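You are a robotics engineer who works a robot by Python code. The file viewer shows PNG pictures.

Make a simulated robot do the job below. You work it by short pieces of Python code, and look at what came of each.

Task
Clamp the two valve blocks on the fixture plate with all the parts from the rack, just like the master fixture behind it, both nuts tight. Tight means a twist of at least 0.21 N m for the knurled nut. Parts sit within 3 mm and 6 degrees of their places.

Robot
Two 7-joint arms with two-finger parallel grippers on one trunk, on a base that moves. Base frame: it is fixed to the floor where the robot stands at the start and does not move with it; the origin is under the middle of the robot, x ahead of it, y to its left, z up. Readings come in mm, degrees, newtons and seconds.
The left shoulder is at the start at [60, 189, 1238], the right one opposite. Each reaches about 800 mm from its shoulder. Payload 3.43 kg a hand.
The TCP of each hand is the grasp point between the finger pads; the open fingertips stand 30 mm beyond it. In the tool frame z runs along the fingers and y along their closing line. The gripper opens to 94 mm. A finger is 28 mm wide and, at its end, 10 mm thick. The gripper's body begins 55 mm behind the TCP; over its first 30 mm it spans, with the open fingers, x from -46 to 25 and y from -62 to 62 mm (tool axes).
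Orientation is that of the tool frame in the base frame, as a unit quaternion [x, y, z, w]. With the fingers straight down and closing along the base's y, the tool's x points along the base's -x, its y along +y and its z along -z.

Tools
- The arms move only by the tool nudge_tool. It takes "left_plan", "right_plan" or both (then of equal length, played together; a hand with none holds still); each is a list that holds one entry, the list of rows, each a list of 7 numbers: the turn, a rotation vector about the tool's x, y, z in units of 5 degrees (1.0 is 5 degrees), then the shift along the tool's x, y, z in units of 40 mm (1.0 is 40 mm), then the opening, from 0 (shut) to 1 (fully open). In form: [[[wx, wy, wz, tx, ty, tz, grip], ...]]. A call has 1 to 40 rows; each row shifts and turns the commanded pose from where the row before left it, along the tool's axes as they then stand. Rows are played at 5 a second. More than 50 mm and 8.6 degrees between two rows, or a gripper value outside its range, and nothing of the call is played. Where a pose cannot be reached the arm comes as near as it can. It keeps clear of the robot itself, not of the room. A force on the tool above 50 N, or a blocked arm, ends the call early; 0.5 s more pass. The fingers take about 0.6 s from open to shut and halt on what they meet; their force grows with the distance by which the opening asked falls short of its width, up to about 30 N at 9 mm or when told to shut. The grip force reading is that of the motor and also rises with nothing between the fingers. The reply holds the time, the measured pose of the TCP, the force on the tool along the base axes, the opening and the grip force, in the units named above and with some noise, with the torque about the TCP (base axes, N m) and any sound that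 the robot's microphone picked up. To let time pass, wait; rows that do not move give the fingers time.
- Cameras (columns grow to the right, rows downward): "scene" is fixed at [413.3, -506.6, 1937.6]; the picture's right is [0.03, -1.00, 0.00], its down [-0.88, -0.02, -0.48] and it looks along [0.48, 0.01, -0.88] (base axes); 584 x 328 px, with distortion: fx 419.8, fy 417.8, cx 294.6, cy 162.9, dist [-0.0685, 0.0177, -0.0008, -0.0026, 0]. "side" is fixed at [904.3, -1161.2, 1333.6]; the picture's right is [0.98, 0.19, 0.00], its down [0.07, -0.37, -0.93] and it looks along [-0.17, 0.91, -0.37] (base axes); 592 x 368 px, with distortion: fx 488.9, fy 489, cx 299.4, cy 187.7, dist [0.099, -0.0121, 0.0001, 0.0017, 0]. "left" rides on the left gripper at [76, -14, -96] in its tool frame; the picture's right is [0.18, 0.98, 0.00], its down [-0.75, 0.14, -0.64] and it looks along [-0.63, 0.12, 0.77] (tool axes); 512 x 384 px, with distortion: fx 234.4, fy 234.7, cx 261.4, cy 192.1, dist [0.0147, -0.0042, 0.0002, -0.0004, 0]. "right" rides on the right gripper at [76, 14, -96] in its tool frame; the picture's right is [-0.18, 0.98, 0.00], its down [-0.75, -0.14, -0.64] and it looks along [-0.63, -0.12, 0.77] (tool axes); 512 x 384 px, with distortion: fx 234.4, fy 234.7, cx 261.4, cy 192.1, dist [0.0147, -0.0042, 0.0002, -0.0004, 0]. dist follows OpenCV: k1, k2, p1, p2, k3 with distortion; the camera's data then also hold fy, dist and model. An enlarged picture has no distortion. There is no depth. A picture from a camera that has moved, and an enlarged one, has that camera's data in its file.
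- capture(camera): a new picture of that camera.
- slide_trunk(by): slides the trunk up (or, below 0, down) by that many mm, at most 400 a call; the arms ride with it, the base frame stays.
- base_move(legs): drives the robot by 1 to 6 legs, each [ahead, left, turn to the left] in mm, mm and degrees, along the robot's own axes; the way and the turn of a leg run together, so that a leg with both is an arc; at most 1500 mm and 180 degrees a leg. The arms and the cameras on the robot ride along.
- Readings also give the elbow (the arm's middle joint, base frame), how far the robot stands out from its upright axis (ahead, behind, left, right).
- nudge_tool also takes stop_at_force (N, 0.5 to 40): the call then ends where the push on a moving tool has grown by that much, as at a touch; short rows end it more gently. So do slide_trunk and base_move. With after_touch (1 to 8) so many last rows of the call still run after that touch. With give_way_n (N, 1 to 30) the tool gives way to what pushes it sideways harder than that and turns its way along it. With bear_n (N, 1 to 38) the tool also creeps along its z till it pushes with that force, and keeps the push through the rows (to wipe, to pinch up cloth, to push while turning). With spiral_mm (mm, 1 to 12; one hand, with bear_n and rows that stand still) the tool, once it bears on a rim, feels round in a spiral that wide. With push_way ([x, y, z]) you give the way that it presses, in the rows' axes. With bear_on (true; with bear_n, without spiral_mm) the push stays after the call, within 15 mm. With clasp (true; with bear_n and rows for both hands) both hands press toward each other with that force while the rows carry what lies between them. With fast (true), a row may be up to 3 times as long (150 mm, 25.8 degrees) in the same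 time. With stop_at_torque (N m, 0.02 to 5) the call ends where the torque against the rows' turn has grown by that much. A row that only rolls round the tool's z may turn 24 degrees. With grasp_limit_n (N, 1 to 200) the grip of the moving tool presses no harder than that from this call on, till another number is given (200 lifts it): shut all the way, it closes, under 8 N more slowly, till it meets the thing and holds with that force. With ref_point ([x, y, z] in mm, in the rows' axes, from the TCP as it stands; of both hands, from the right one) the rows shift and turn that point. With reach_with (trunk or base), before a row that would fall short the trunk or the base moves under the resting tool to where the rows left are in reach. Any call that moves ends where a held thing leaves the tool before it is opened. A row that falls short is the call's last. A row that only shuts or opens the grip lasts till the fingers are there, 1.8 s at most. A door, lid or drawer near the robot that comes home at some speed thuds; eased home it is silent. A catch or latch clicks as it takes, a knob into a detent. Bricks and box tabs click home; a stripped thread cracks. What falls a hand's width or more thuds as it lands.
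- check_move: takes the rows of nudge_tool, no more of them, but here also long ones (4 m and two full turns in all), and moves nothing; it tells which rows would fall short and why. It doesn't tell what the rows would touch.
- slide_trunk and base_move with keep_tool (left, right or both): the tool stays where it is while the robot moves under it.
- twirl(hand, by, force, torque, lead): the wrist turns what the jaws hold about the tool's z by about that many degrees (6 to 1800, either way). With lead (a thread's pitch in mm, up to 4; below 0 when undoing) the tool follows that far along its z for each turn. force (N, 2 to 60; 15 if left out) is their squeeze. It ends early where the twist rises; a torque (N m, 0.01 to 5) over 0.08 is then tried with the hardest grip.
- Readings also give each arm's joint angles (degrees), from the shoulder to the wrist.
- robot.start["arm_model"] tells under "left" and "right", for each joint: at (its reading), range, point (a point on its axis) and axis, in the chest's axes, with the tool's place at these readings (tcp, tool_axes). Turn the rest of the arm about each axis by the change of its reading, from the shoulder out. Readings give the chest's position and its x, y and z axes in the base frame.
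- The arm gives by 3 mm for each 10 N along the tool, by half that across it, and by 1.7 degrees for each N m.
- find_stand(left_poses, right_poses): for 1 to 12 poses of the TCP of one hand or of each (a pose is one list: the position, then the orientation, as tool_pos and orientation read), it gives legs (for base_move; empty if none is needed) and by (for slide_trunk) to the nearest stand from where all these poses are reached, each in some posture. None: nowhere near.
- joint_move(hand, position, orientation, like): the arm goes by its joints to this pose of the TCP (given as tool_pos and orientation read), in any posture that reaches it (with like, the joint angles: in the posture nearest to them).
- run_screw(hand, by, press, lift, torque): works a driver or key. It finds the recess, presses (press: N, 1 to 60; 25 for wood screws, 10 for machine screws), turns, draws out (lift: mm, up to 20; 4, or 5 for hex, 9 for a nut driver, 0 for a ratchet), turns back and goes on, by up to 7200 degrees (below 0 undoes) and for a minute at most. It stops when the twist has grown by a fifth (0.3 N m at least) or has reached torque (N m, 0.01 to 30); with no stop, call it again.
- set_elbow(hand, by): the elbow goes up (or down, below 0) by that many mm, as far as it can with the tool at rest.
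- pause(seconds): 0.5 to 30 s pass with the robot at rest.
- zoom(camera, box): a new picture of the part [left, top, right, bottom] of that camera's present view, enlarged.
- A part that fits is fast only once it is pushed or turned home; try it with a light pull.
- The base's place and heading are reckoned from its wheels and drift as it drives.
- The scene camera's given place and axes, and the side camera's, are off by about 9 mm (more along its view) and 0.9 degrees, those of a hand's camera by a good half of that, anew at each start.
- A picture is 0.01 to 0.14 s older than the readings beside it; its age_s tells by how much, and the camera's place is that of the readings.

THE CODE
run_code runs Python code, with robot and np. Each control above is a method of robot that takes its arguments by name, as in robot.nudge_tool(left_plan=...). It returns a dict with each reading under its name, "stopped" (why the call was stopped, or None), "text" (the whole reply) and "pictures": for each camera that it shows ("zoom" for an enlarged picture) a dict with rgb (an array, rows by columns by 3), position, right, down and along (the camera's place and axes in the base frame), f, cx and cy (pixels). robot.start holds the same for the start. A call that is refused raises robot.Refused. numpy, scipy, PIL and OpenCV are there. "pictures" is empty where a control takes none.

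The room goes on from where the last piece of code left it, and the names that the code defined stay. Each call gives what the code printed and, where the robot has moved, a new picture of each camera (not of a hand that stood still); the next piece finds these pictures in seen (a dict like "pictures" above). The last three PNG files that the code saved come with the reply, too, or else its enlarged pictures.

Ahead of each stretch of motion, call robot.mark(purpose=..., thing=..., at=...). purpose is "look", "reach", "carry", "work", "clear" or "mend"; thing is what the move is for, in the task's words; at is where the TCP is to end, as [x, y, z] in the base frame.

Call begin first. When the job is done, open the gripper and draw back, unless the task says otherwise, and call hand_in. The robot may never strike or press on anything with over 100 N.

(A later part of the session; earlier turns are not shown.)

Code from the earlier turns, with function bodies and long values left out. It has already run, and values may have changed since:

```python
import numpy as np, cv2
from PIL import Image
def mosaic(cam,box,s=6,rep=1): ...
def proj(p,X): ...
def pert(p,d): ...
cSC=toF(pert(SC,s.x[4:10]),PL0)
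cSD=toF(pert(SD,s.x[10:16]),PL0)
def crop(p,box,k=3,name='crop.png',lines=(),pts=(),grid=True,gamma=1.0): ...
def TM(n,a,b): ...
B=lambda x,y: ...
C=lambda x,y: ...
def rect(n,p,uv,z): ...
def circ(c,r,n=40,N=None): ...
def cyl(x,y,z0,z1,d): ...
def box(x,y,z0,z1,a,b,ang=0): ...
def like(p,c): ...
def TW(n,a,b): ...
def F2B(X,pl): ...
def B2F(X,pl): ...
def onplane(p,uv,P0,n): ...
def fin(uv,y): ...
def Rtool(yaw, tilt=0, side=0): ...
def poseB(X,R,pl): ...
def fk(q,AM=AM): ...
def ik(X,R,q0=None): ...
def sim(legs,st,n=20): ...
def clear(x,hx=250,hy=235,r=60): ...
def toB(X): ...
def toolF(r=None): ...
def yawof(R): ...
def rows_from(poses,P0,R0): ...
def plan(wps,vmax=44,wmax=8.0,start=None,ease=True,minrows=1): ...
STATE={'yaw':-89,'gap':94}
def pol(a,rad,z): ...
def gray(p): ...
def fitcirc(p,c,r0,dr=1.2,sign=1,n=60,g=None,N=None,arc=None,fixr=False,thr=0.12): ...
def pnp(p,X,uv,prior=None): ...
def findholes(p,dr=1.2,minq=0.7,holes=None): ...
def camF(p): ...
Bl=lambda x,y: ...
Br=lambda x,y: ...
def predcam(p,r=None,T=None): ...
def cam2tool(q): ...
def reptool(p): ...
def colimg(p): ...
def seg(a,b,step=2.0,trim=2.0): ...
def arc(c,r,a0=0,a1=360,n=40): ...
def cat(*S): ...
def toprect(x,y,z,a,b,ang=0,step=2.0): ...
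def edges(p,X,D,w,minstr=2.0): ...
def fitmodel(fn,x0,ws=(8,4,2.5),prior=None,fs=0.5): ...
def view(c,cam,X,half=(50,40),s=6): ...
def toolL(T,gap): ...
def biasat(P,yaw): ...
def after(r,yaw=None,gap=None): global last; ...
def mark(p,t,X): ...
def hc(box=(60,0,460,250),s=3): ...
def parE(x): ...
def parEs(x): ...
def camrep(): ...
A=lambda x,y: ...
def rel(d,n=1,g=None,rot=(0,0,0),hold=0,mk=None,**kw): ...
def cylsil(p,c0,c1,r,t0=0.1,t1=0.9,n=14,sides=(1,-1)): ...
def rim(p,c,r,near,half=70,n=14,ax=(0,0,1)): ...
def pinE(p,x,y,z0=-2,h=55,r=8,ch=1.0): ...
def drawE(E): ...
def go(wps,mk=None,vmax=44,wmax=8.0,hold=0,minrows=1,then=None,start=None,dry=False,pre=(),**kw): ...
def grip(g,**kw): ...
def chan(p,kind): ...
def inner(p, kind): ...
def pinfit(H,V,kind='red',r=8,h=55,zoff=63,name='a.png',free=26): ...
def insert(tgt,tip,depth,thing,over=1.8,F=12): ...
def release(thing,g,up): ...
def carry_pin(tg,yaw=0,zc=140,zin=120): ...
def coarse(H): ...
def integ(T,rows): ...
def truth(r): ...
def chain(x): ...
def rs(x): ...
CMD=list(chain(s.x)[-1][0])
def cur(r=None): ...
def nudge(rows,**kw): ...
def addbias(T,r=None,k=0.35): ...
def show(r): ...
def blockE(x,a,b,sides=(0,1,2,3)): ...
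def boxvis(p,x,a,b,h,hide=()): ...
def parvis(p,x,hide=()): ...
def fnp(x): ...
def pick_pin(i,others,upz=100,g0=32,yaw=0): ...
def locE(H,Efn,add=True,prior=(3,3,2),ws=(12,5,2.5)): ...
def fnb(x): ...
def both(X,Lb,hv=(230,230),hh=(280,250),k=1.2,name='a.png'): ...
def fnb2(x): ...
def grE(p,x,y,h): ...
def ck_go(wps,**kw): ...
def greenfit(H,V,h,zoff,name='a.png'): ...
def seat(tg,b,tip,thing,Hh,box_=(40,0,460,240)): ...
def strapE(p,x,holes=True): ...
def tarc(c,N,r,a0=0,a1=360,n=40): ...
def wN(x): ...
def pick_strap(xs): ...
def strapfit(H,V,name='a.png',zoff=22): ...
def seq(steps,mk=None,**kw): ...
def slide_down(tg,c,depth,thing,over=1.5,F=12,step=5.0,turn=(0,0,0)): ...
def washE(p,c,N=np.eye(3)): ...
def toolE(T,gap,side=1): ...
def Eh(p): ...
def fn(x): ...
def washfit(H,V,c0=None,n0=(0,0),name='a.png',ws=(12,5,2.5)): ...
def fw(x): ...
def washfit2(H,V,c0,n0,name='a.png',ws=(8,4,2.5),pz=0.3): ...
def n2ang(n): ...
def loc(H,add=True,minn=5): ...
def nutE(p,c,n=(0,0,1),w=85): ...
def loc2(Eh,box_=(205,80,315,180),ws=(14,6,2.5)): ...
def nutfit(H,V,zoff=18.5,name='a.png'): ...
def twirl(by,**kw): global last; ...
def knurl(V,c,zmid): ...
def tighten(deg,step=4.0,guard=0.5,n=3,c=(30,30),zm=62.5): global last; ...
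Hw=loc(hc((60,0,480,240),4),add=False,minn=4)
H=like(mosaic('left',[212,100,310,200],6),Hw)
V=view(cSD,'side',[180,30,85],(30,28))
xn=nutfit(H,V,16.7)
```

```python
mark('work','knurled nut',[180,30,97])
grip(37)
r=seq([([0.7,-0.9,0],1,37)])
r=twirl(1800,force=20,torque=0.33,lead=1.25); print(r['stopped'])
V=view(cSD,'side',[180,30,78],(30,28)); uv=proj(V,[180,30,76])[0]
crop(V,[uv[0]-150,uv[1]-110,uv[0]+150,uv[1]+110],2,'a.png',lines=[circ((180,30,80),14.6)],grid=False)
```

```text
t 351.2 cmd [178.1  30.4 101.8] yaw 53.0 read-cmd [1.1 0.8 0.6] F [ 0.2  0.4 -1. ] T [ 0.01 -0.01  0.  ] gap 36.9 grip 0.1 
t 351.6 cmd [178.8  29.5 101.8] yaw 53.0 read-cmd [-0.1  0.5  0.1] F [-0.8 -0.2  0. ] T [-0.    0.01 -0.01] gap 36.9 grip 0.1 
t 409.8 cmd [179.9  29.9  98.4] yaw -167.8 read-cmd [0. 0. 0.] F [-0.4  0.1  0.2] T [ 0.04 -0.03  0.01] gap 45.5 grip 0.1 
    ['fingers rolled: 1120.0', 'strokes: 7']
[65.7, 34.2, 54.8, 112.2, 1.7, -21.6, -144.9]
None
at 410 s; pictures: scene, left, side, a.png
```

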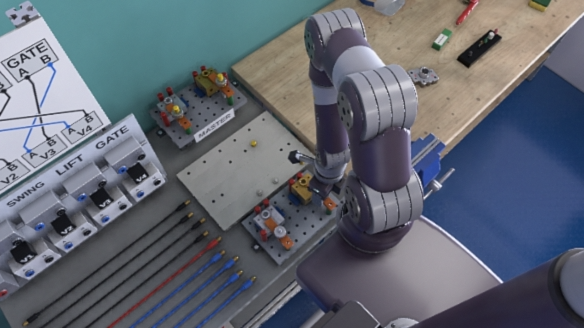

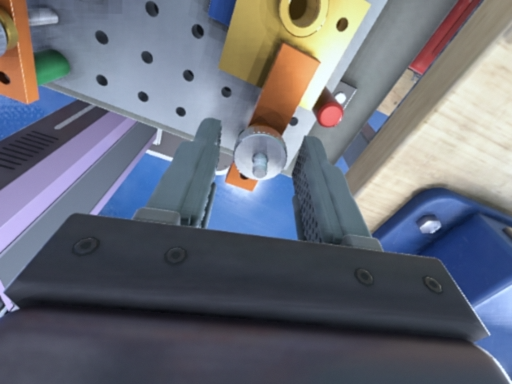

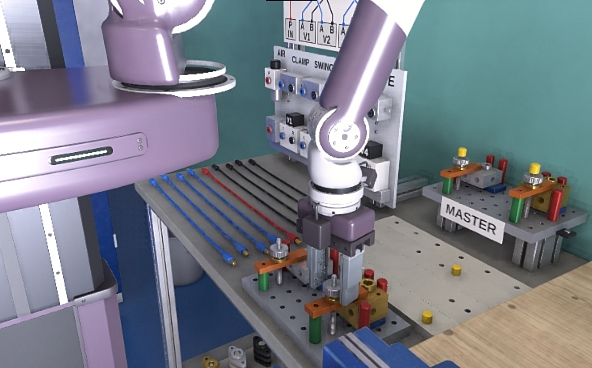

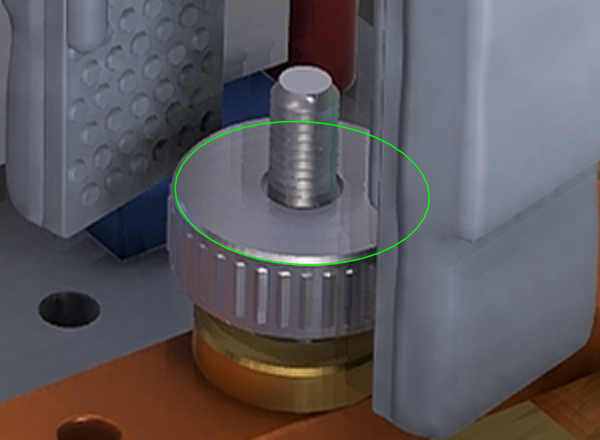

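```python
mark('work','knurled nut',[180,30,97])
r=twirl(720,force=20,torque=0.33,lead=1.25); print(r['stopped'])
V=view(cSD,'side',[180,30,78],(30,28)); uv=proj(V,[180,30,76])[0]
crop(V,[uv[0]-150,uv[1]-110,uv[0]+150,uv[1]+110],2,'a.png',lines=[circ((180,30,80),14.6)],grid=False)
```

```text
t 451.4 cmd [180.2  29.   97.6] yaw -16.8 read-cmd [0. 0. 0.] F [ 0.4 -0.3  0.1] T [-0.03 -0.01  0.02] gap 44.3 grip 0.1 | it turns too hard, or the strokes slip, at about 0.29 N m
    ['fingers rolled: 364.0', 'strokes: 5', 'stopped: it turns too hard, or the strokes slip, at about 0.29 N m']
[65.9, 31.2, 59.3, 109.4, 1.6, -20.9, 5.8]
it turns too hard, or the strokes slip, at about 0.29 N m
at 451 s; pictures: scene, left, side, a.png
```

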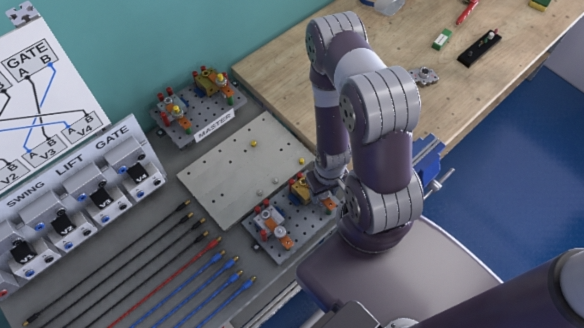

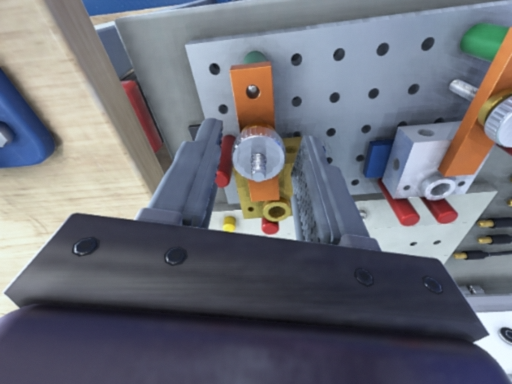

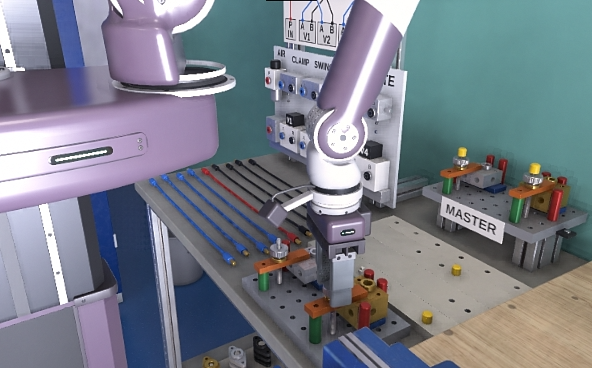

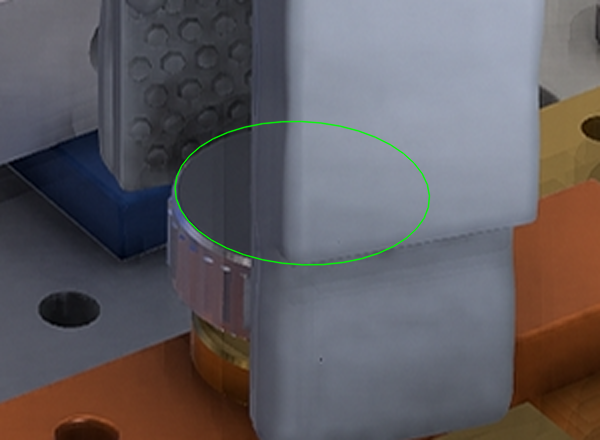

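```python
mark('work','knurled nut',cur()[0])
r=grip(0)
V=tighten(24,n=0,c=(180,30),zm=74.5)
```

```text
t 452.2 cmd [180.2  29.   97.6] yaw -16.8 read-cmd [ 0.4  0.3 -0.5] F [ 2.   0.2 -0.2] T [-0.02 -0.04 -0.05] gap 28.0 grip 30.2 
t 454.5 cmd [180.2  29.   97.6] yaw -40.8 read-cmd [ 0.3  0.1 -0.5] F [1.9 0.1 0.9] T [ 0.02 -0.06  0.34] gap 28.1 grip 30.0 
twist [0.34] J7 [-17.0] knurl (25, 8.0)
at 455 s; pictures: scene, left, side, a.png
```

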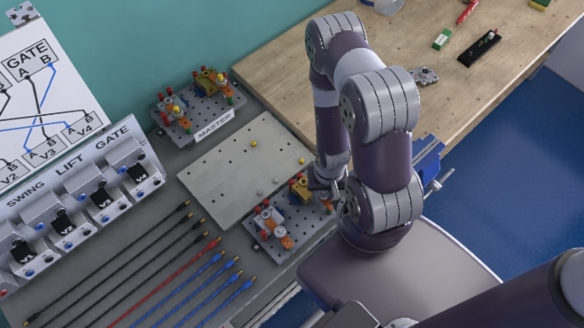

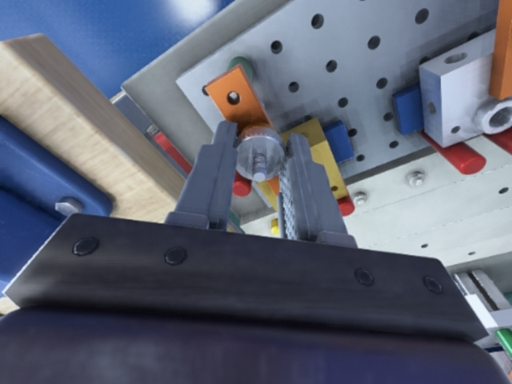

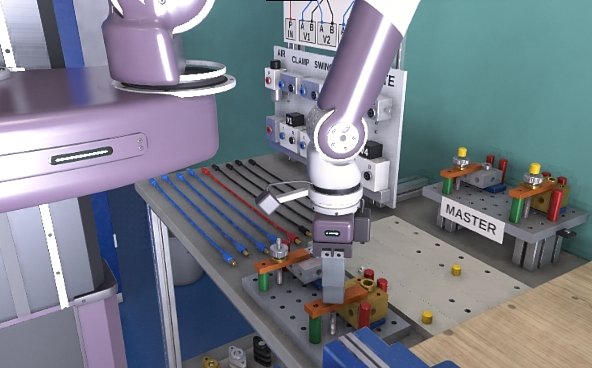

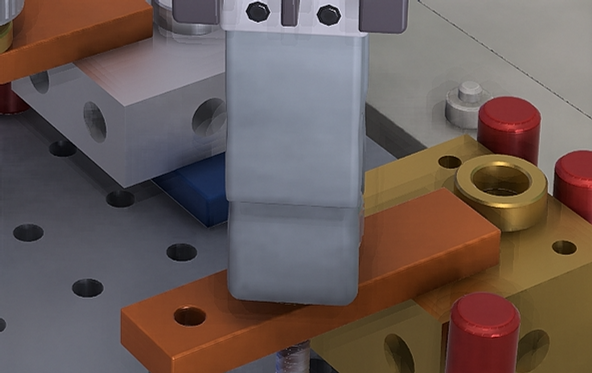

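```python
Hn=loc(hc((60,0,480,240),3),add=False); CMD[:]=cam2tool(Hn)
release('knurled nut',42,35)
P,R=cur(); CAP={'2':(231.0,165.8),'1':(165.5,304.4)}; cx_,cy_=CAP['2']; y0=STATE['yaw']
wps=[([P[0],P[1],132],y0,42),([190,56,138],y0+22,38),([228,156,96],44,30),([cx_,cy_,62],53,28)]
ck_go(wps,mk=('reach','yellow cap',[cx_,cy_,31]))
def capE(p,c,n=(0,0,1),w=80,sil=True):
    c=np.array(c,float); n=np.array(n,float)
    S=[rim(p,c-n*1.9,7.45,False,w,16,n),rim(p,c-n*13.8,7.45,True,w,16,n)]
    if sil: S.append(cylsil(p,c-n*14,c-n*2,7.5,0.1,0.9,6))
    return cat(*S)
ims=[]
for nm,c0 in (('master L',(30,450,161.7)),('master R',(180,450,173.5)),('cap2',(*CAP['2'],12)),('cap1',(*CAP['1'],12))):
    A1,A2=chan(cSD,'yellow'),chan(cSC,'yellow')
    x,q=fitmodel(lambda x:[(A1,*capE(A1,x)),(A2,*capE(A2,x))],c0,ws=(6,3,2)); print(nm,x,q)
    if nm[0]=='c': CAP[nm[3]]=(x[0],x[1])
    uv=proj(cSD,x-[0,0,7])[0]; ims.append(crop(cSD,[uv[0]-50,uv[1]-55,uv[0]+50,uv[1]+55],3,None,lines=drawE(capE(cSD,x)),grid=False)[:325,:295])
Image.fromarray(np.hstack(ims)).save('b.png')
cx_,cy_=CAP['2']
Tt,q=loc2(lambda p:capE(p,(cx_,cy_,12)))
```

```text
holes 12 rms 0.04 true [180.16  29.74  96.97] off [-0.07  0.73 -0.59] rot [-0.2  -0.09  1.26]
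t 455.1 cmd [180.2  29.7  97. ] yaw -39.5 read-cmd [-0.  -1.1  0.5] F [0.1 0.  0.2] T [0.02 0.04 0.  ] gap 42.6 grip 0.1 
t 458.4 cmd [231.  165.8  62. ] yaw 53.0 read-cmd [ 3.9 -0.9 -0.2] F [ 0.2 -0.5 -0.3] T [0.04 0.01 0.01] gap 28.7 grip 0.0 
master L [ 30.27 449.84 161.84] 0.8
master R [180.15 449.8  174.05] 0.68
cap2 [230.94 165.52  12.19] 0.78
cap1 [165.22 304.36  12.92] 0.59
off [ 0.76 -0.18 -1.36] 0.3 true [231.76 165.62  60.64]
at 458 s; pictures: scene, left, side, b.png, a.png
```

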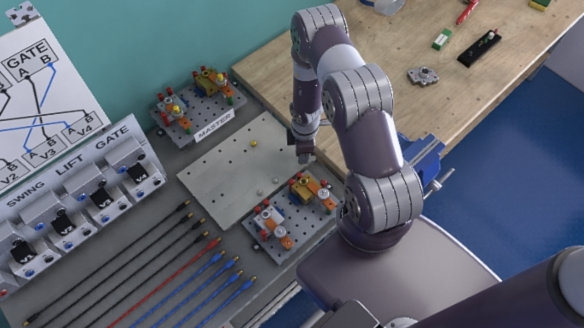

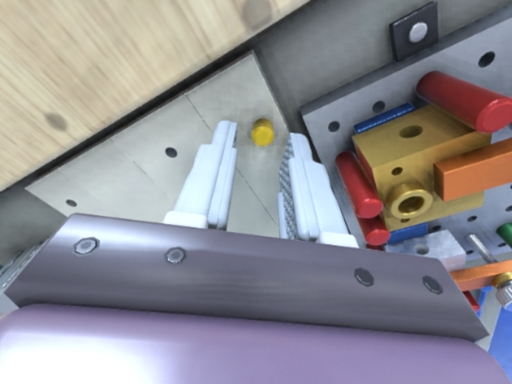

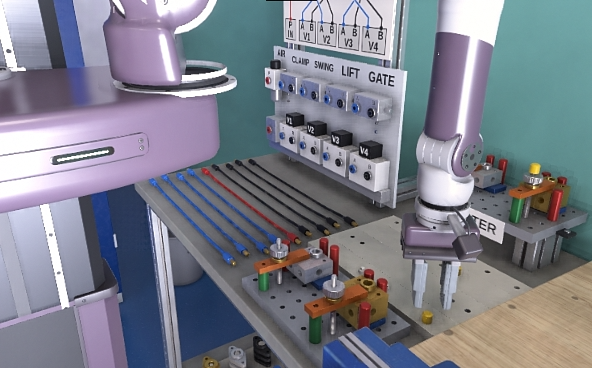

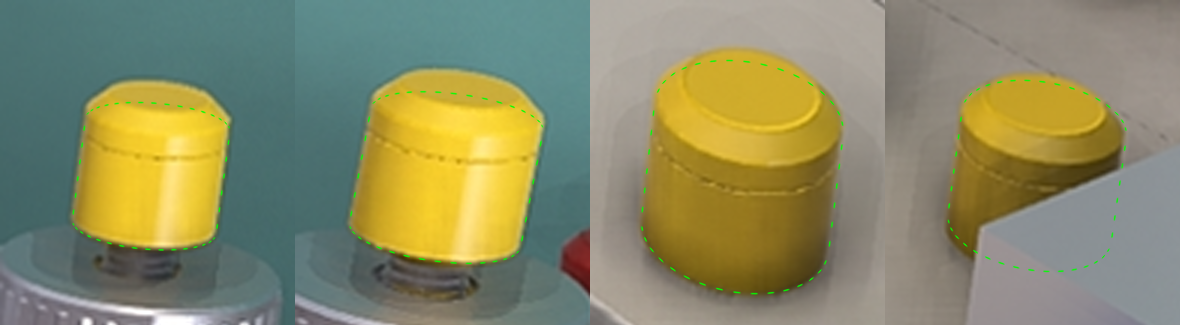

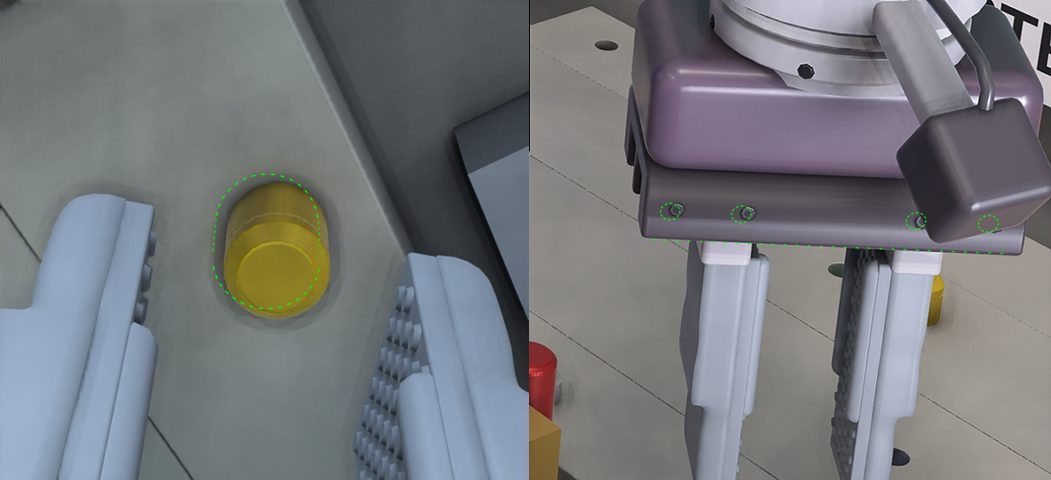

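```python
def capE(p,c,n=(0,0,1),w=80,sil=True):
    c=np.array(c,float); n=np.array(n,float)
    S=[rim(p,c-n*1.3,7.45,False,w,16,n),rim(p,c-n*13.8,7.45,True,w,16,n)]
    if sil: S.append(cylsil(p,c-n*14,c-n*2,7.5,0.1,0.9,6))
    return cat(*S)
def loc3(c,box_=(205,80,315,180)):
    Hh=hc(box_,6); H=chan(Hh,'yellow'); V=view(cSD,'side',cur()[0]+[0,0,40],(48,45))
    x0,q0=fitmodel(lambda x:[(p,*capE(p,c)) for p in [pert(H,np.r_[x,0,0,0])]],[0,0,0],ws=(35,12,4),prior=np.array([5,5,.3]))
    def fn(x):
        p=pert(H,np.r_[x,0,0,0]); return [(p,*capE(p,c)),(V,*toolE(cam2tool(p),32))]
    x,q=fitmodel(fn,x0,ws=(7,4,2.5),prior=np.array([3,3,3.])); F=fn(x); H=F[0][0]; Tt=cam2tool(H); print('off',x,q0,q,'true',Tt[0])
    a=crop(H,[0,0,2000,2000],0.7,None,lines=drawE(F[0][1:]),grid=False); c=crop(V,[0,0,2000,2000],len(a)/len(V['rgb']),None,lines=drawE(F[1][1:]),grid=False)
    n=min(len(a),len(c)); Image.fromarray(np.hstack([a[:n],c[:n]])).save('a.png'); return Tt,q
print(yawof(toolF()[1]),yawof(CMD[1])); CMD[1]=toolF()[1]; CMD[0]=(CMD[0]+toolF()[0]*2)/3
Tt,q=loc3((cx_,cy_,12.2))
```

```text
51.928581474189095 52.999999999999986
off [0.8  0.5  0.33] 0.89 0.66 true [234.41 165.69  62.17]
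at 458 s; pictures: a.png
```

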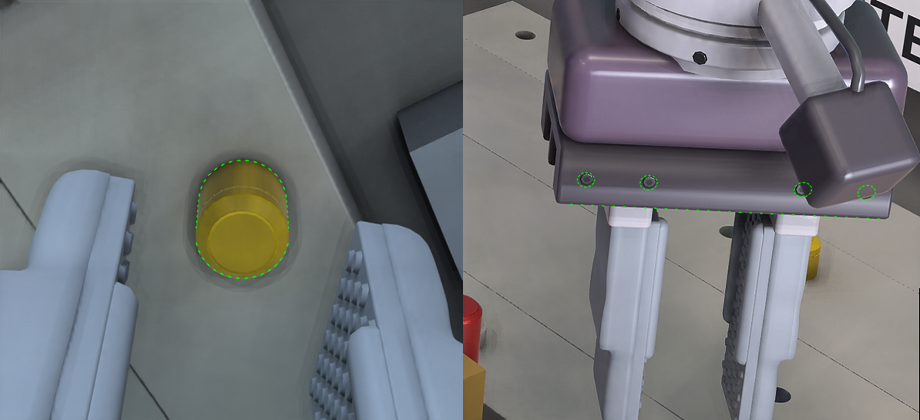

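```python
addbias(Tt,k=0.6)
def pick_cap(c,Tt):
    r=go([([*c,48],53,26),([*c,31.2],53,24)],vmax=16,start=Tt,then=0)
    assert 12<r['left_finger_gap']<15.6 and r['stopped'] is None
def capfit(tg,zt,zoff=19,box_=(60,0,480,240),add=True):
    Hw=loc(hc(box_,4),add=add,minn=4); H=like(mosaic('left',[215,110,305,190],6),Hw); V=view(cSD,'side',[*tg,zt],(30,28))
    P,R=cam2tool(H); Hc,Vc=chan(H,'yellow'),chan(V,'yellow')
    def fn(x):
        n=wN(x)[:,2]; return [(Hc,*capE(H,x[:3],n,55,False)),(Vc,*capE(V,x[:3],n,55,False))]
    x,q=fitmodel(fn,[*(P+R[:,2]*zoff),*n2ang(-R[:,2])],ws=(16,6,2.5),prior=np.array([2,2,2,.3,.3])); print('cap',x,'q',q,'in tool',R.T@(x[:3]-P))
    F=fn(x); uv=proj(V,x[:3]-[0,0,12])[0]; uh=proj(H,x[:3]-[0,0,6])[0]
    a=crop(V,[uv[0]-80,uv[1]-90,uv[0]+80,uv[1]+90],2.5,None,lines=drawE(F[1][1:]),grid=False); c=crop(H,[uh[0]-150,uh[1]-170,uh[0]+150,uh[1]+150],1.4,None,lines=drawE(F[0][1:]),grid=False)
    n=min(len(a),len(c)); Image.fromarray(np.hstack([a[:n],c[:n]])).save('a.png'); return x
def go_settle(wps,mk,dz=5,n=3):
    """as go, the last dz mm straight down in slow rows"""
    w=list(wps); e=np.array(w[-1][0],float); w[-1]=(e+[0,0,dz],w[-1][1],w[-1][2])
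    rows,Q=plan(w,start=cur()); rows+=[[0,0,0,0,0,dz/40/n,rows[-1][6]]]*n
    assert 'every row' in robot.check_move(left_plan=[rows])['text']
    mark(*mk); return after(nudge(rows),Q[-1][3],w[-1][2])
pick_cap(CAP['2'],Tt)
P,R=cur()
r=go_settle([([P[0],P[1],64],53,0),([224,148,116],53,0),([186,44,146],53,0),([180,30,132.5],53,0)],('carry','yellow cap',[180,30,118]),dz=6)
xc=capfit((180,30),105)
```

```text
t 459.8 cmd [230.6 165.3  31.1] yaw 53.0 read-cmd [-0.5  0.1  0.8] F [ 0.1  0.1 -0.2] T [-0.04 -0.01 -0.01] gap 13.6 grip 30.2 
t 462.2 cmd [180.   30.  132.5] yaw 53.0 read-cmd [-0.7 -1.2  1.7] F [-0.6 -0.9 -0.5] T [0.02 0.01 0.  ] gap 13.6 grip 29.6 
holes 6 rms 0.06 true [180.01  28.71 133.95] off [ 0.01 -1.29  1.45] rot [-0.13 -0.15  0.  ]
cap [181.66  27.12 115.09   4.53   3.33] q 0.52 in tool [ 2.21  0.27 18.87]
at 462 s; pictures: scene, left, side, a.png
```

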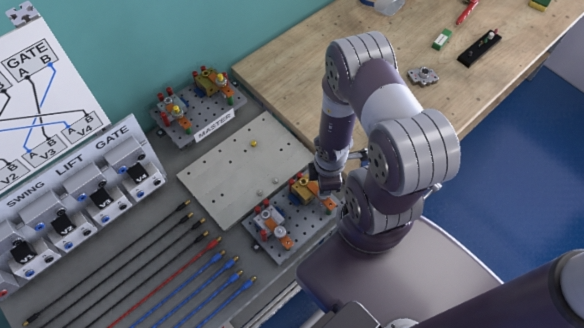

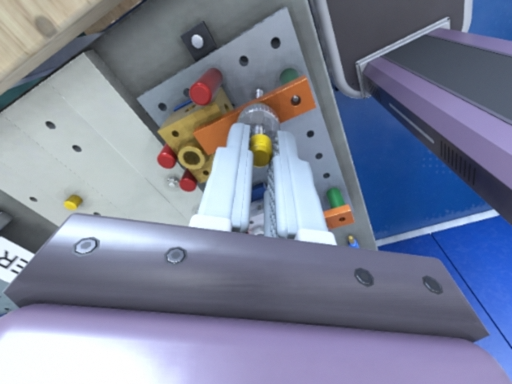

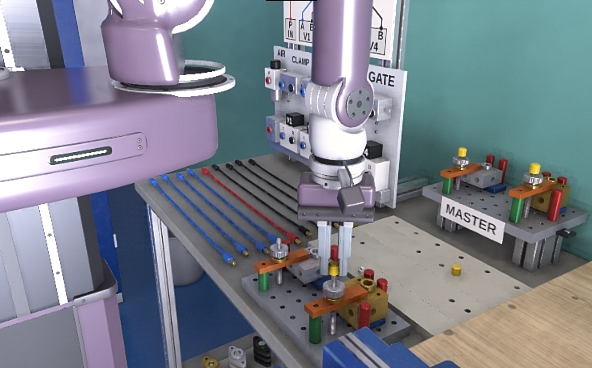

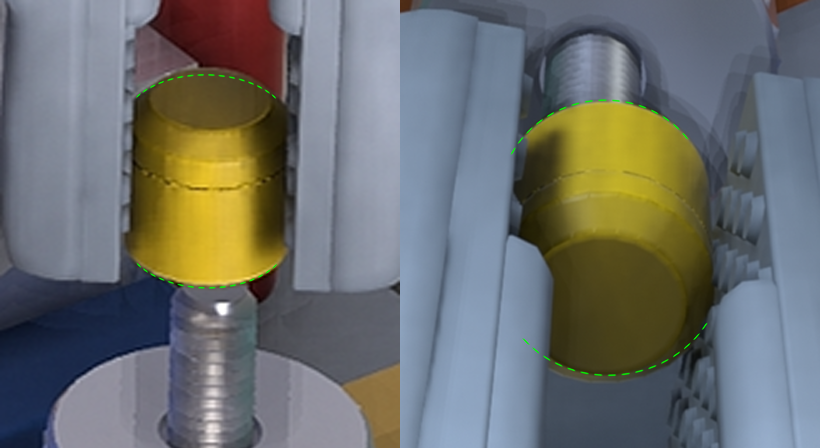

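```python
def f0(x): return [(p,*arc((x[0],x[1],x[2]),x[3],n=30)) for p in (cSD,cSC)]
x,q=fitmodel(f0,[230.9,165.5,13.2,5.3],ws=(3,2,1.5)); print('top face',x,q); capH=x[2]+1.8; capR=x[3]
def capfit2(H,V,zoff=33,name='a.png'):
    P,R=cam2tool(H); Hc,Vc=chan(H,'yellow'),chan(V,'yellow')
    def fn(x):
        n=wN(x)[:,2]; b=x[:3]
        return [(H,*rim(H,b+n*0.2,7.45,True,55,18,n)),(V,*rim(V,b+n*0.2,7.45,True,55,18,n)),(H,*rim(H,b+n*capH,capR,True,100,20,n)),(V,*rim(V,b+n*capH,capR,True,80,20,n))]
    x,q=fitmodel(fn,[*(P+R[:,2]*zoff),*n2ang(-R[:,2])],ws=(12,6,2.5),prior=np.array([2,2,2,1,1])); print('cap bottom',x,'q',q,'in tool',R.T@(x[:3]-P))
    F=fn(x); uv=proj(V,x[:3]+[0,0,2])[0]; uh=proj(H,x[:3]+[0,0,8])[0]
    a=crop(V,[uv[0]-80,uv[1]-90,uv[0]+80,uv[1]+90],2.5,None,lines=drawE(F[1][1:])+drawE(F[3][1:]),grid=False); c=crop(H,[uh[0]-150,uh[1]-170,uh[0]+150,uh[1]+150],1.4,None,lines=drawE(F[0][1:])+drawE(F[2][1:]),grid=False)
    n=min(len(a),len(c)); Image.fromarray(np.hstack([a[:n],c[:n]])).save(name); return x
def capsee(tg,zt,add=False,box_=(60,0,480,240)):
    global H,V
    Hw=loc(hc(box_,4),add=add,minn=4); H=like(mosaic('left',[215,110,305,190],6),Hw); V=view(cSD,'side',[*tg,zt],(30,28))
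capsee((180,30),105); xc=capfit2(H,V)
```

```text
top face [231.59 164.48  13.75   5.52] 0.6
holes 6 rms 0.05 true [179.97  28.75 133.97] off [-0.03 -0.79  0.97] rot [-0.1  -0.11  0.  ]
cap bottom [180.66  28.18 100.55  -0.43   0.09] q 0.64 in tool [ 0.77  0.04 33.42]
at 462 s; pictures: a.png
```

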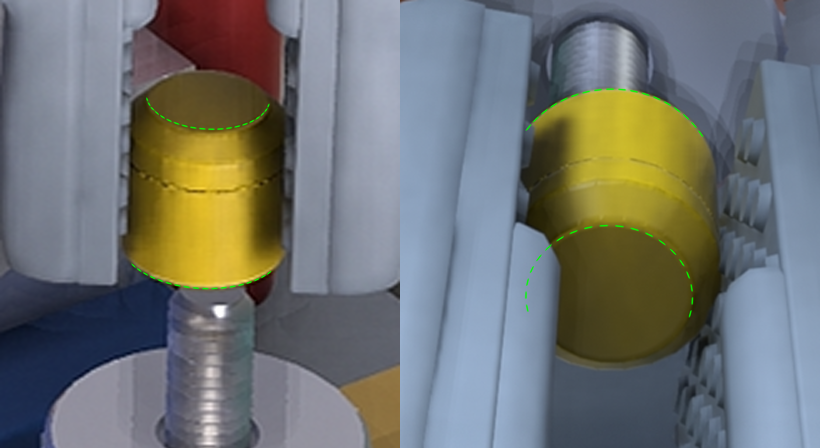

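```python
def press_cap(tg,ztop,xc):
    r=seq([([(tg[0]-xc[0])*0.85,(tg[1]-xc[1])*0.85,-(xc[2]-ztop-1.2)],2,0)],mk=('carry','yellow cap',[*tg,ztop+23]))
    capsee(tg,ztop+8); xc=capfit2(H,V,name='b.png'); d=np.array(tg)-xc[:2]; assert np.linalg.norm(d)<1.5
    depth=xc[2]-(ztop-10.2)
    r=seq([([*d,-0.4],1,0),([0,0,-(depth+4.5)],6,0),([0,0,0],2,0)],stop_at_force=22)
    capsee(tg,ztop); return capfit2(H,V,name='a.png')
xc=press_cap((180,30),95,xc)
```

```text
t 462.9 cmd [179.4  31.1 128.7] yaw 53.0 read-cmd [-1.9  0.7  0.1] F [-0.3 -0.6 -0.2] T [-0.    0.03 -0.05] gap 13.6 grip 30.2 
holes 6 rms 0.06 true [178.41  31.32 129.41] off [-1.03  0.22  0.75] rot [-0.11 -0.14  0.06]
cap bottom [179.02  30.77  95.78  -0.53   0.2 ] q 0.62 in tool [ 0.67  0.07 33.63]
t 464.9 cmd [180.4  30.3 112.8] yaw 53.0 read-cmd [-1.   0.7  4.2] F [-0.8 -0.6 11.9] T [-0.06 -0.03 -0.01] gap 13.6 grip 29.8 
    ['heard: snap']
holes 6 rms 0.04 true [179.81  30.43 117.71] off [-0.61  0.1   4.94] rot [-0.05 -0.16  0.03]
cap bottom [180.56  29.87  84.52   0.37   1.1 ] q 0.72 in tool [ 0.8   0.03 33.19]
at 465 s; pictures: scene, left, side, b.png, a.png
```

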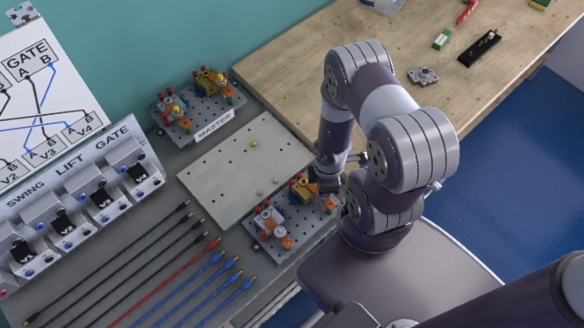

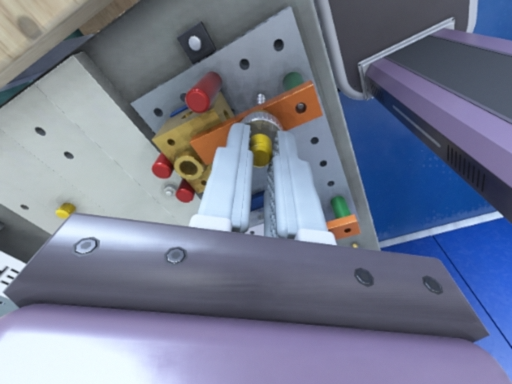

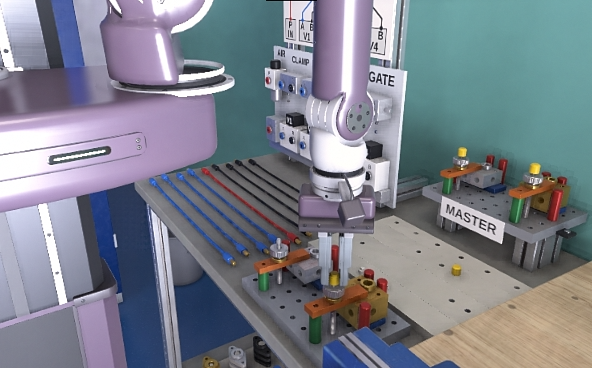

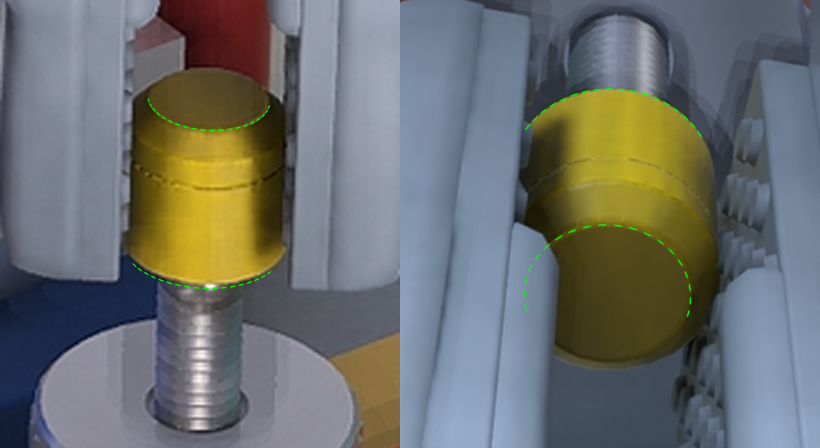

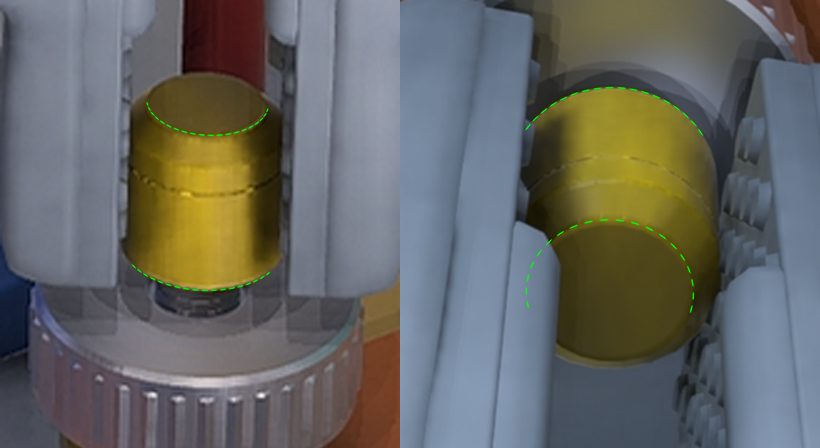

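```python
P,R=cur(); mark('clear','yellow cap',P+[0,0,30])
r=seq([([0,0,4],1,0),([0,0,0],1,26)])
P,R=cur(); cx_,cy_=CAP['1']
r=go_settle([([P[0],P[1],142],53,26),([178,70,146],53,28),([166,290,92],53,28),([cx_,cy_,60],53,28)],('reach','yellow cap',[cx_,cy_,31]),dz=6,n=2)
Tt,q=loc3((cx_,cy_,12.2))
```

```text
t 465.6 cmd [180.4  30.3 116.8] yaw 53.0 read-cmd [-0.8  0.7  0.3] F [ 0.9  0.1 -0.6] T [-0.03  0.03  0.01] gap 25.5 grip 0.0 
t 468.6 cmd [165.2 304.4  60. ] yaw 53.0 read-cmd [-1.   0.9 -1. ] F [ 0.1 -0.9  0.1] T [ 0.01 -0.03 -0.02] gap 27.8 grip 0.0 
off [-1.59  0.49 -0.74] 0.86 0.56 true [163.63 304.85  59.26]
at 469 s; pictures: scene, left, side, a.png
```

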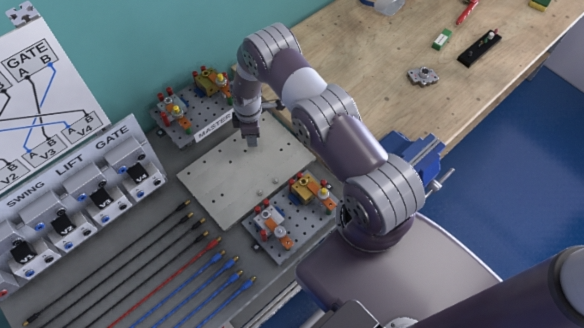

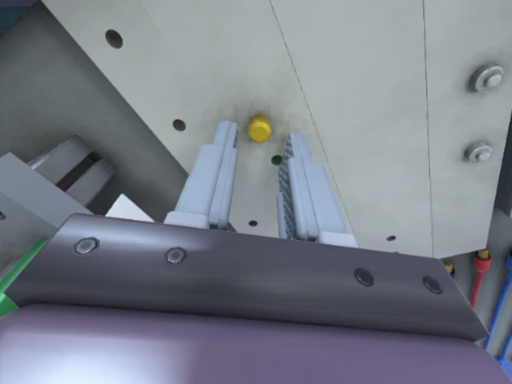

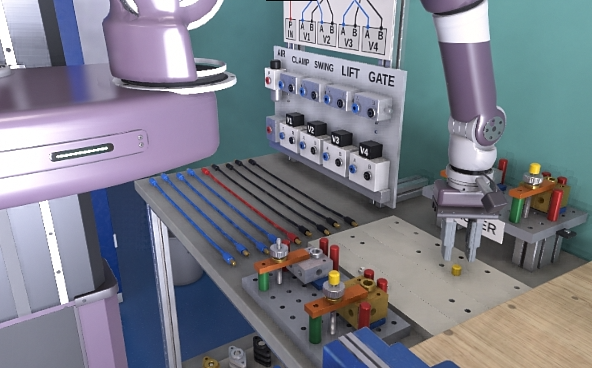

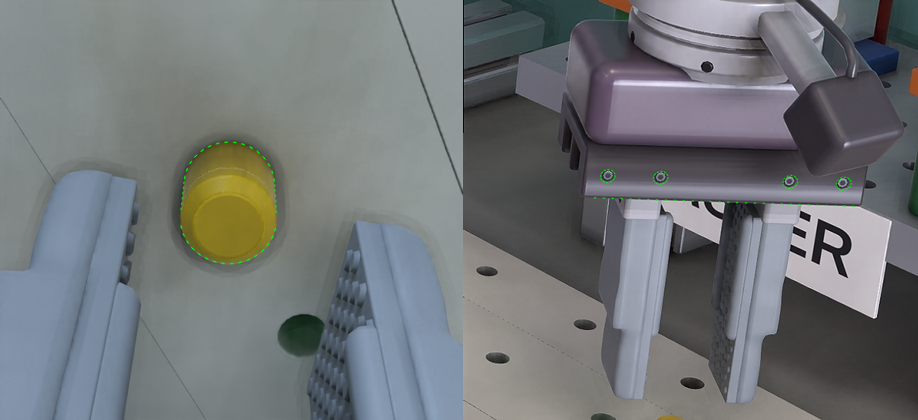

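```python
addbias(Tt,k=0.5)
pick_cap(CAP['1'],Tt)
P,R=cur()
r=go_settle([([P[0],P[1],64],53,0),([156,286,104],54,0),([38,46,134],58,0),([30,30,119.5],58,0)],('carry','yellow cap',[30,30,106]),dz=6)
capsee((30,30),92,add=True,box_=(100,0,480,240)); xc=capfit2(H,V)
```

```text
t 470.1 cmd [166.  304.1  31.6] yaw 53.0 read-cmd [ 1.3 -0.3 -1.2] F [-1.4 -0.9 -0.2] T [ 0.02  0.01 -0.01] gap 13.7 grip 29.9 
t 473.6 cmd [ 30.   30.  119.5] yaw 58.0 read-cmd [-0.3 -0.2 -0.7] F [0.2 0.1 0.1] T [ 0.   -0.04  0.02] gap 13.7 grip 29.9 
holes 7 rms 0.09 true [ 29.89  28.56 119.7 ] off [-0.11 -1.44  0.2 ] rot [-0.02 -0.29 -0.14]
cap bottom [29.67 28.71 86.92  0.18  1.04] q 0.78 in tool [-0.42  0.07 32.78]
at 474 s; pictures: scene, left, side, a.png
```

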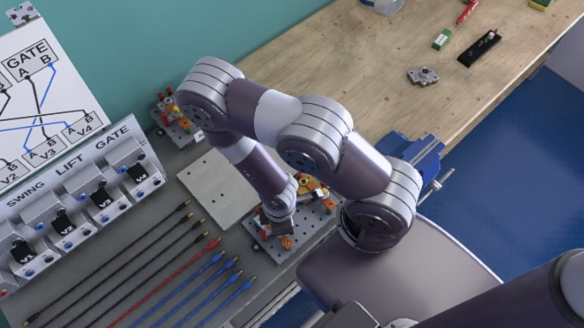

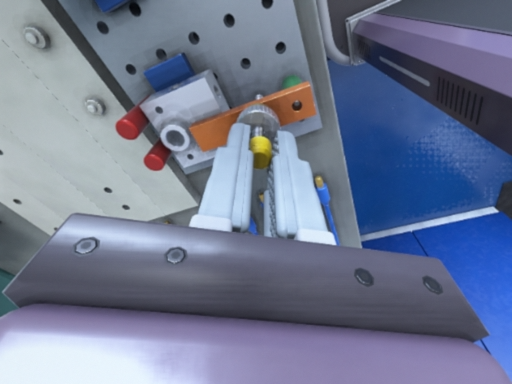

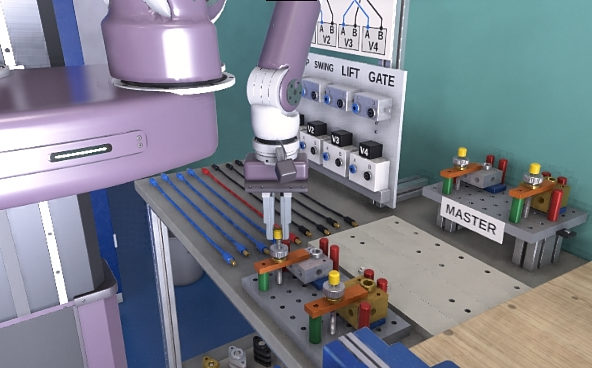

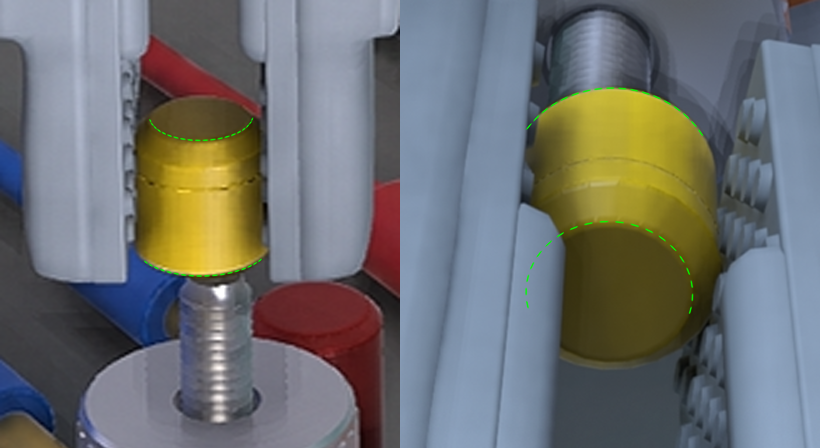

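```python
xc=press_cap((30,30),83,xc)
```

```text
t 474.3 cmd [ 30.2  30.6 116.9] yaw 58.0 read-cmd [ 0.2  0.9 -1. ] F [-0.6 -0.4  0.4] T [0.01 0.01 0.01] gap 13.7 grip 30.1 
holes 8 rms 0.07 true [ 30.71  30.3  116.68] off [ 0.46 -0.29 -0.18] rot [ 0.   -0.28 -0.07]
cap bottom [30.49 30.44 83.8  -0.49  1.17] q 0.75 in tool [-0.44  0.11 32.88]
t 476.3 cmd [ 29.8  30.2 101. ] yaw 58.0 read-cmd [-0.2 -1.   4.1] F [ 0.4  0.6 11.4] T [0.03 0.01 0.  ] gap 13.7 grip 30.2 
    ['heard: snap']
holes 8 rms 0.08 true [ 30.35  29.83 105.  ] off [ 0.59 -0.33  4.05] rot [ 0.04 -0.25 -0.11]
cap bottom [30.2  30.01 72.33  0.36  1.1 ] q 0.75 in tool [-0.38  0.04 32.67]
at 476 s; pictures: scene, left, side, b.png, a.png
```

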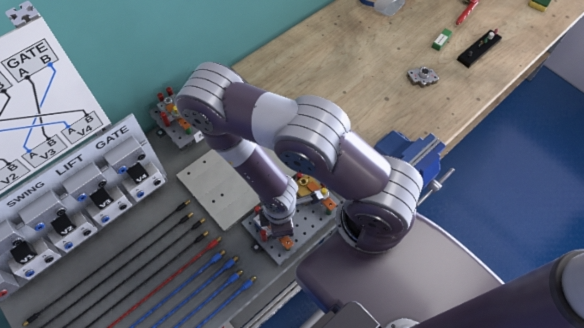

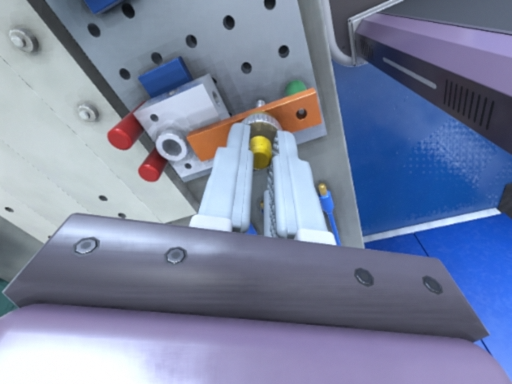

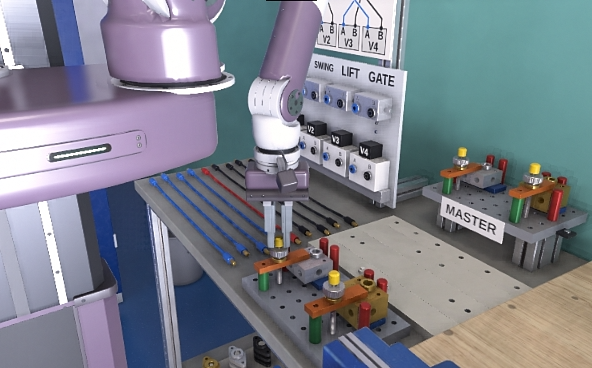

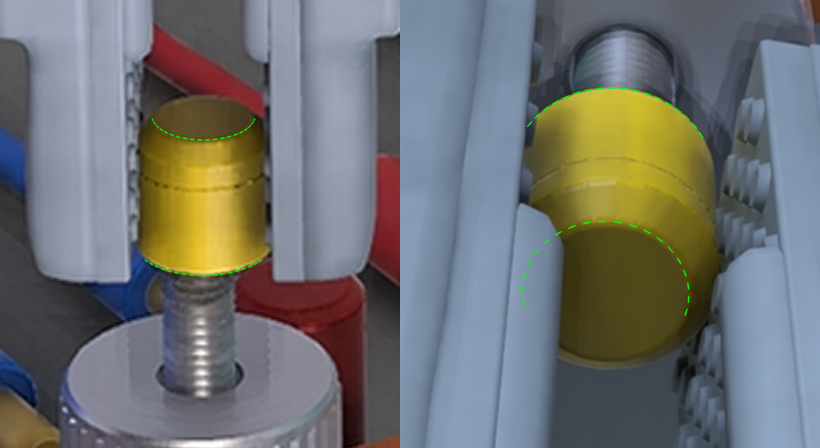

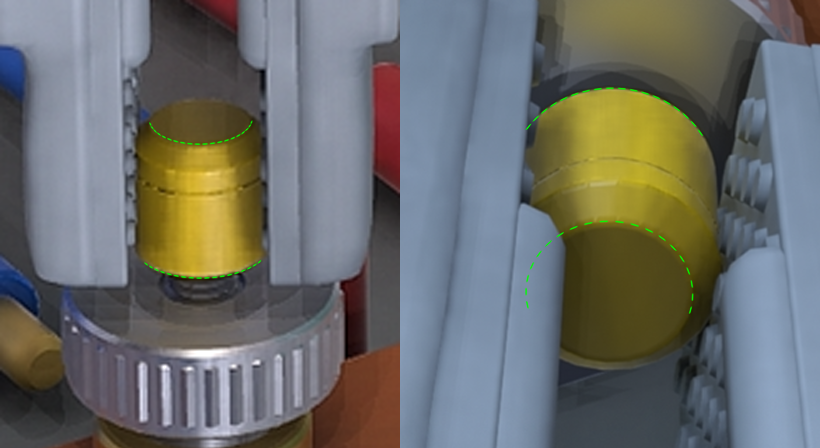

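```python
P,R=cur(); mark('clear','yellow cap',[170,190,270])
r=seq([([0,0,3.5],1,0),([0,0,0],1,30)])
P,R=cur()
r=ck_go([([P[0],P[1],140],58,34),([55,70,205],48,60),([170,190,270],20,94)])
FS=like(mosaic('side',[240,225,415,350],6),cSD); FC=like(mosaic('scene',[240,168,350,268],6),cSC)
def model():
    L=[]
    for p in [(0,60),(30,120),(60,120),(150,120),(180,120),(210,60)]: L+=[circ((*p,54.5),7.8)]
    L+=box(38,84,10,36,60,56)[1:2]+box(172,84,10,48,60,56)[1:2]+box(45,90,0,10,80,36)[1:2]+box(165,90,0,10,80,36)[1:2]
    for u,z in ((30,36),(180,48)):
        L+=box(u,35,z,z+10,22,94)[1:2]+[circ((u,0,0),9),circ((u,30,z+32),14.6),circ((u,30,z+52),5.5),circ((u+(8 if u==30 else -8),98,z+8),10.5)]
    return L
crop(FS,[0,0,2000,2000],1.3,'a.png',lines=model(),grid=False);crop(FC,[0,0,2000,2000],1.8,'b.png',lines=model(),grid=False)
Image.fromarray(mosaic('side',[235,135,592,368],3)['rgb']).save('c.png')
```

```text
t 477.0 cmd [ 29.8  30.2 104.5] yaw 58.0 read-cmd [-0.5  1.2 -1.5] F [-0.1 -0.5 -0.1] T [ 0.   -0.01  0.02] gap 29.7 grip 0.0 
t 479.2 cmd [170. 190. 270.] yaw 20.0 read-cmd [0.6 1.1 0.1] F [ 0.8  0.2 -0.5] T [ 0.01 -0.01  0.  ] gap 92.4 grip 0.0
at 479 s; pictures: scene, left, side, a.png, b.png, c.png
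```

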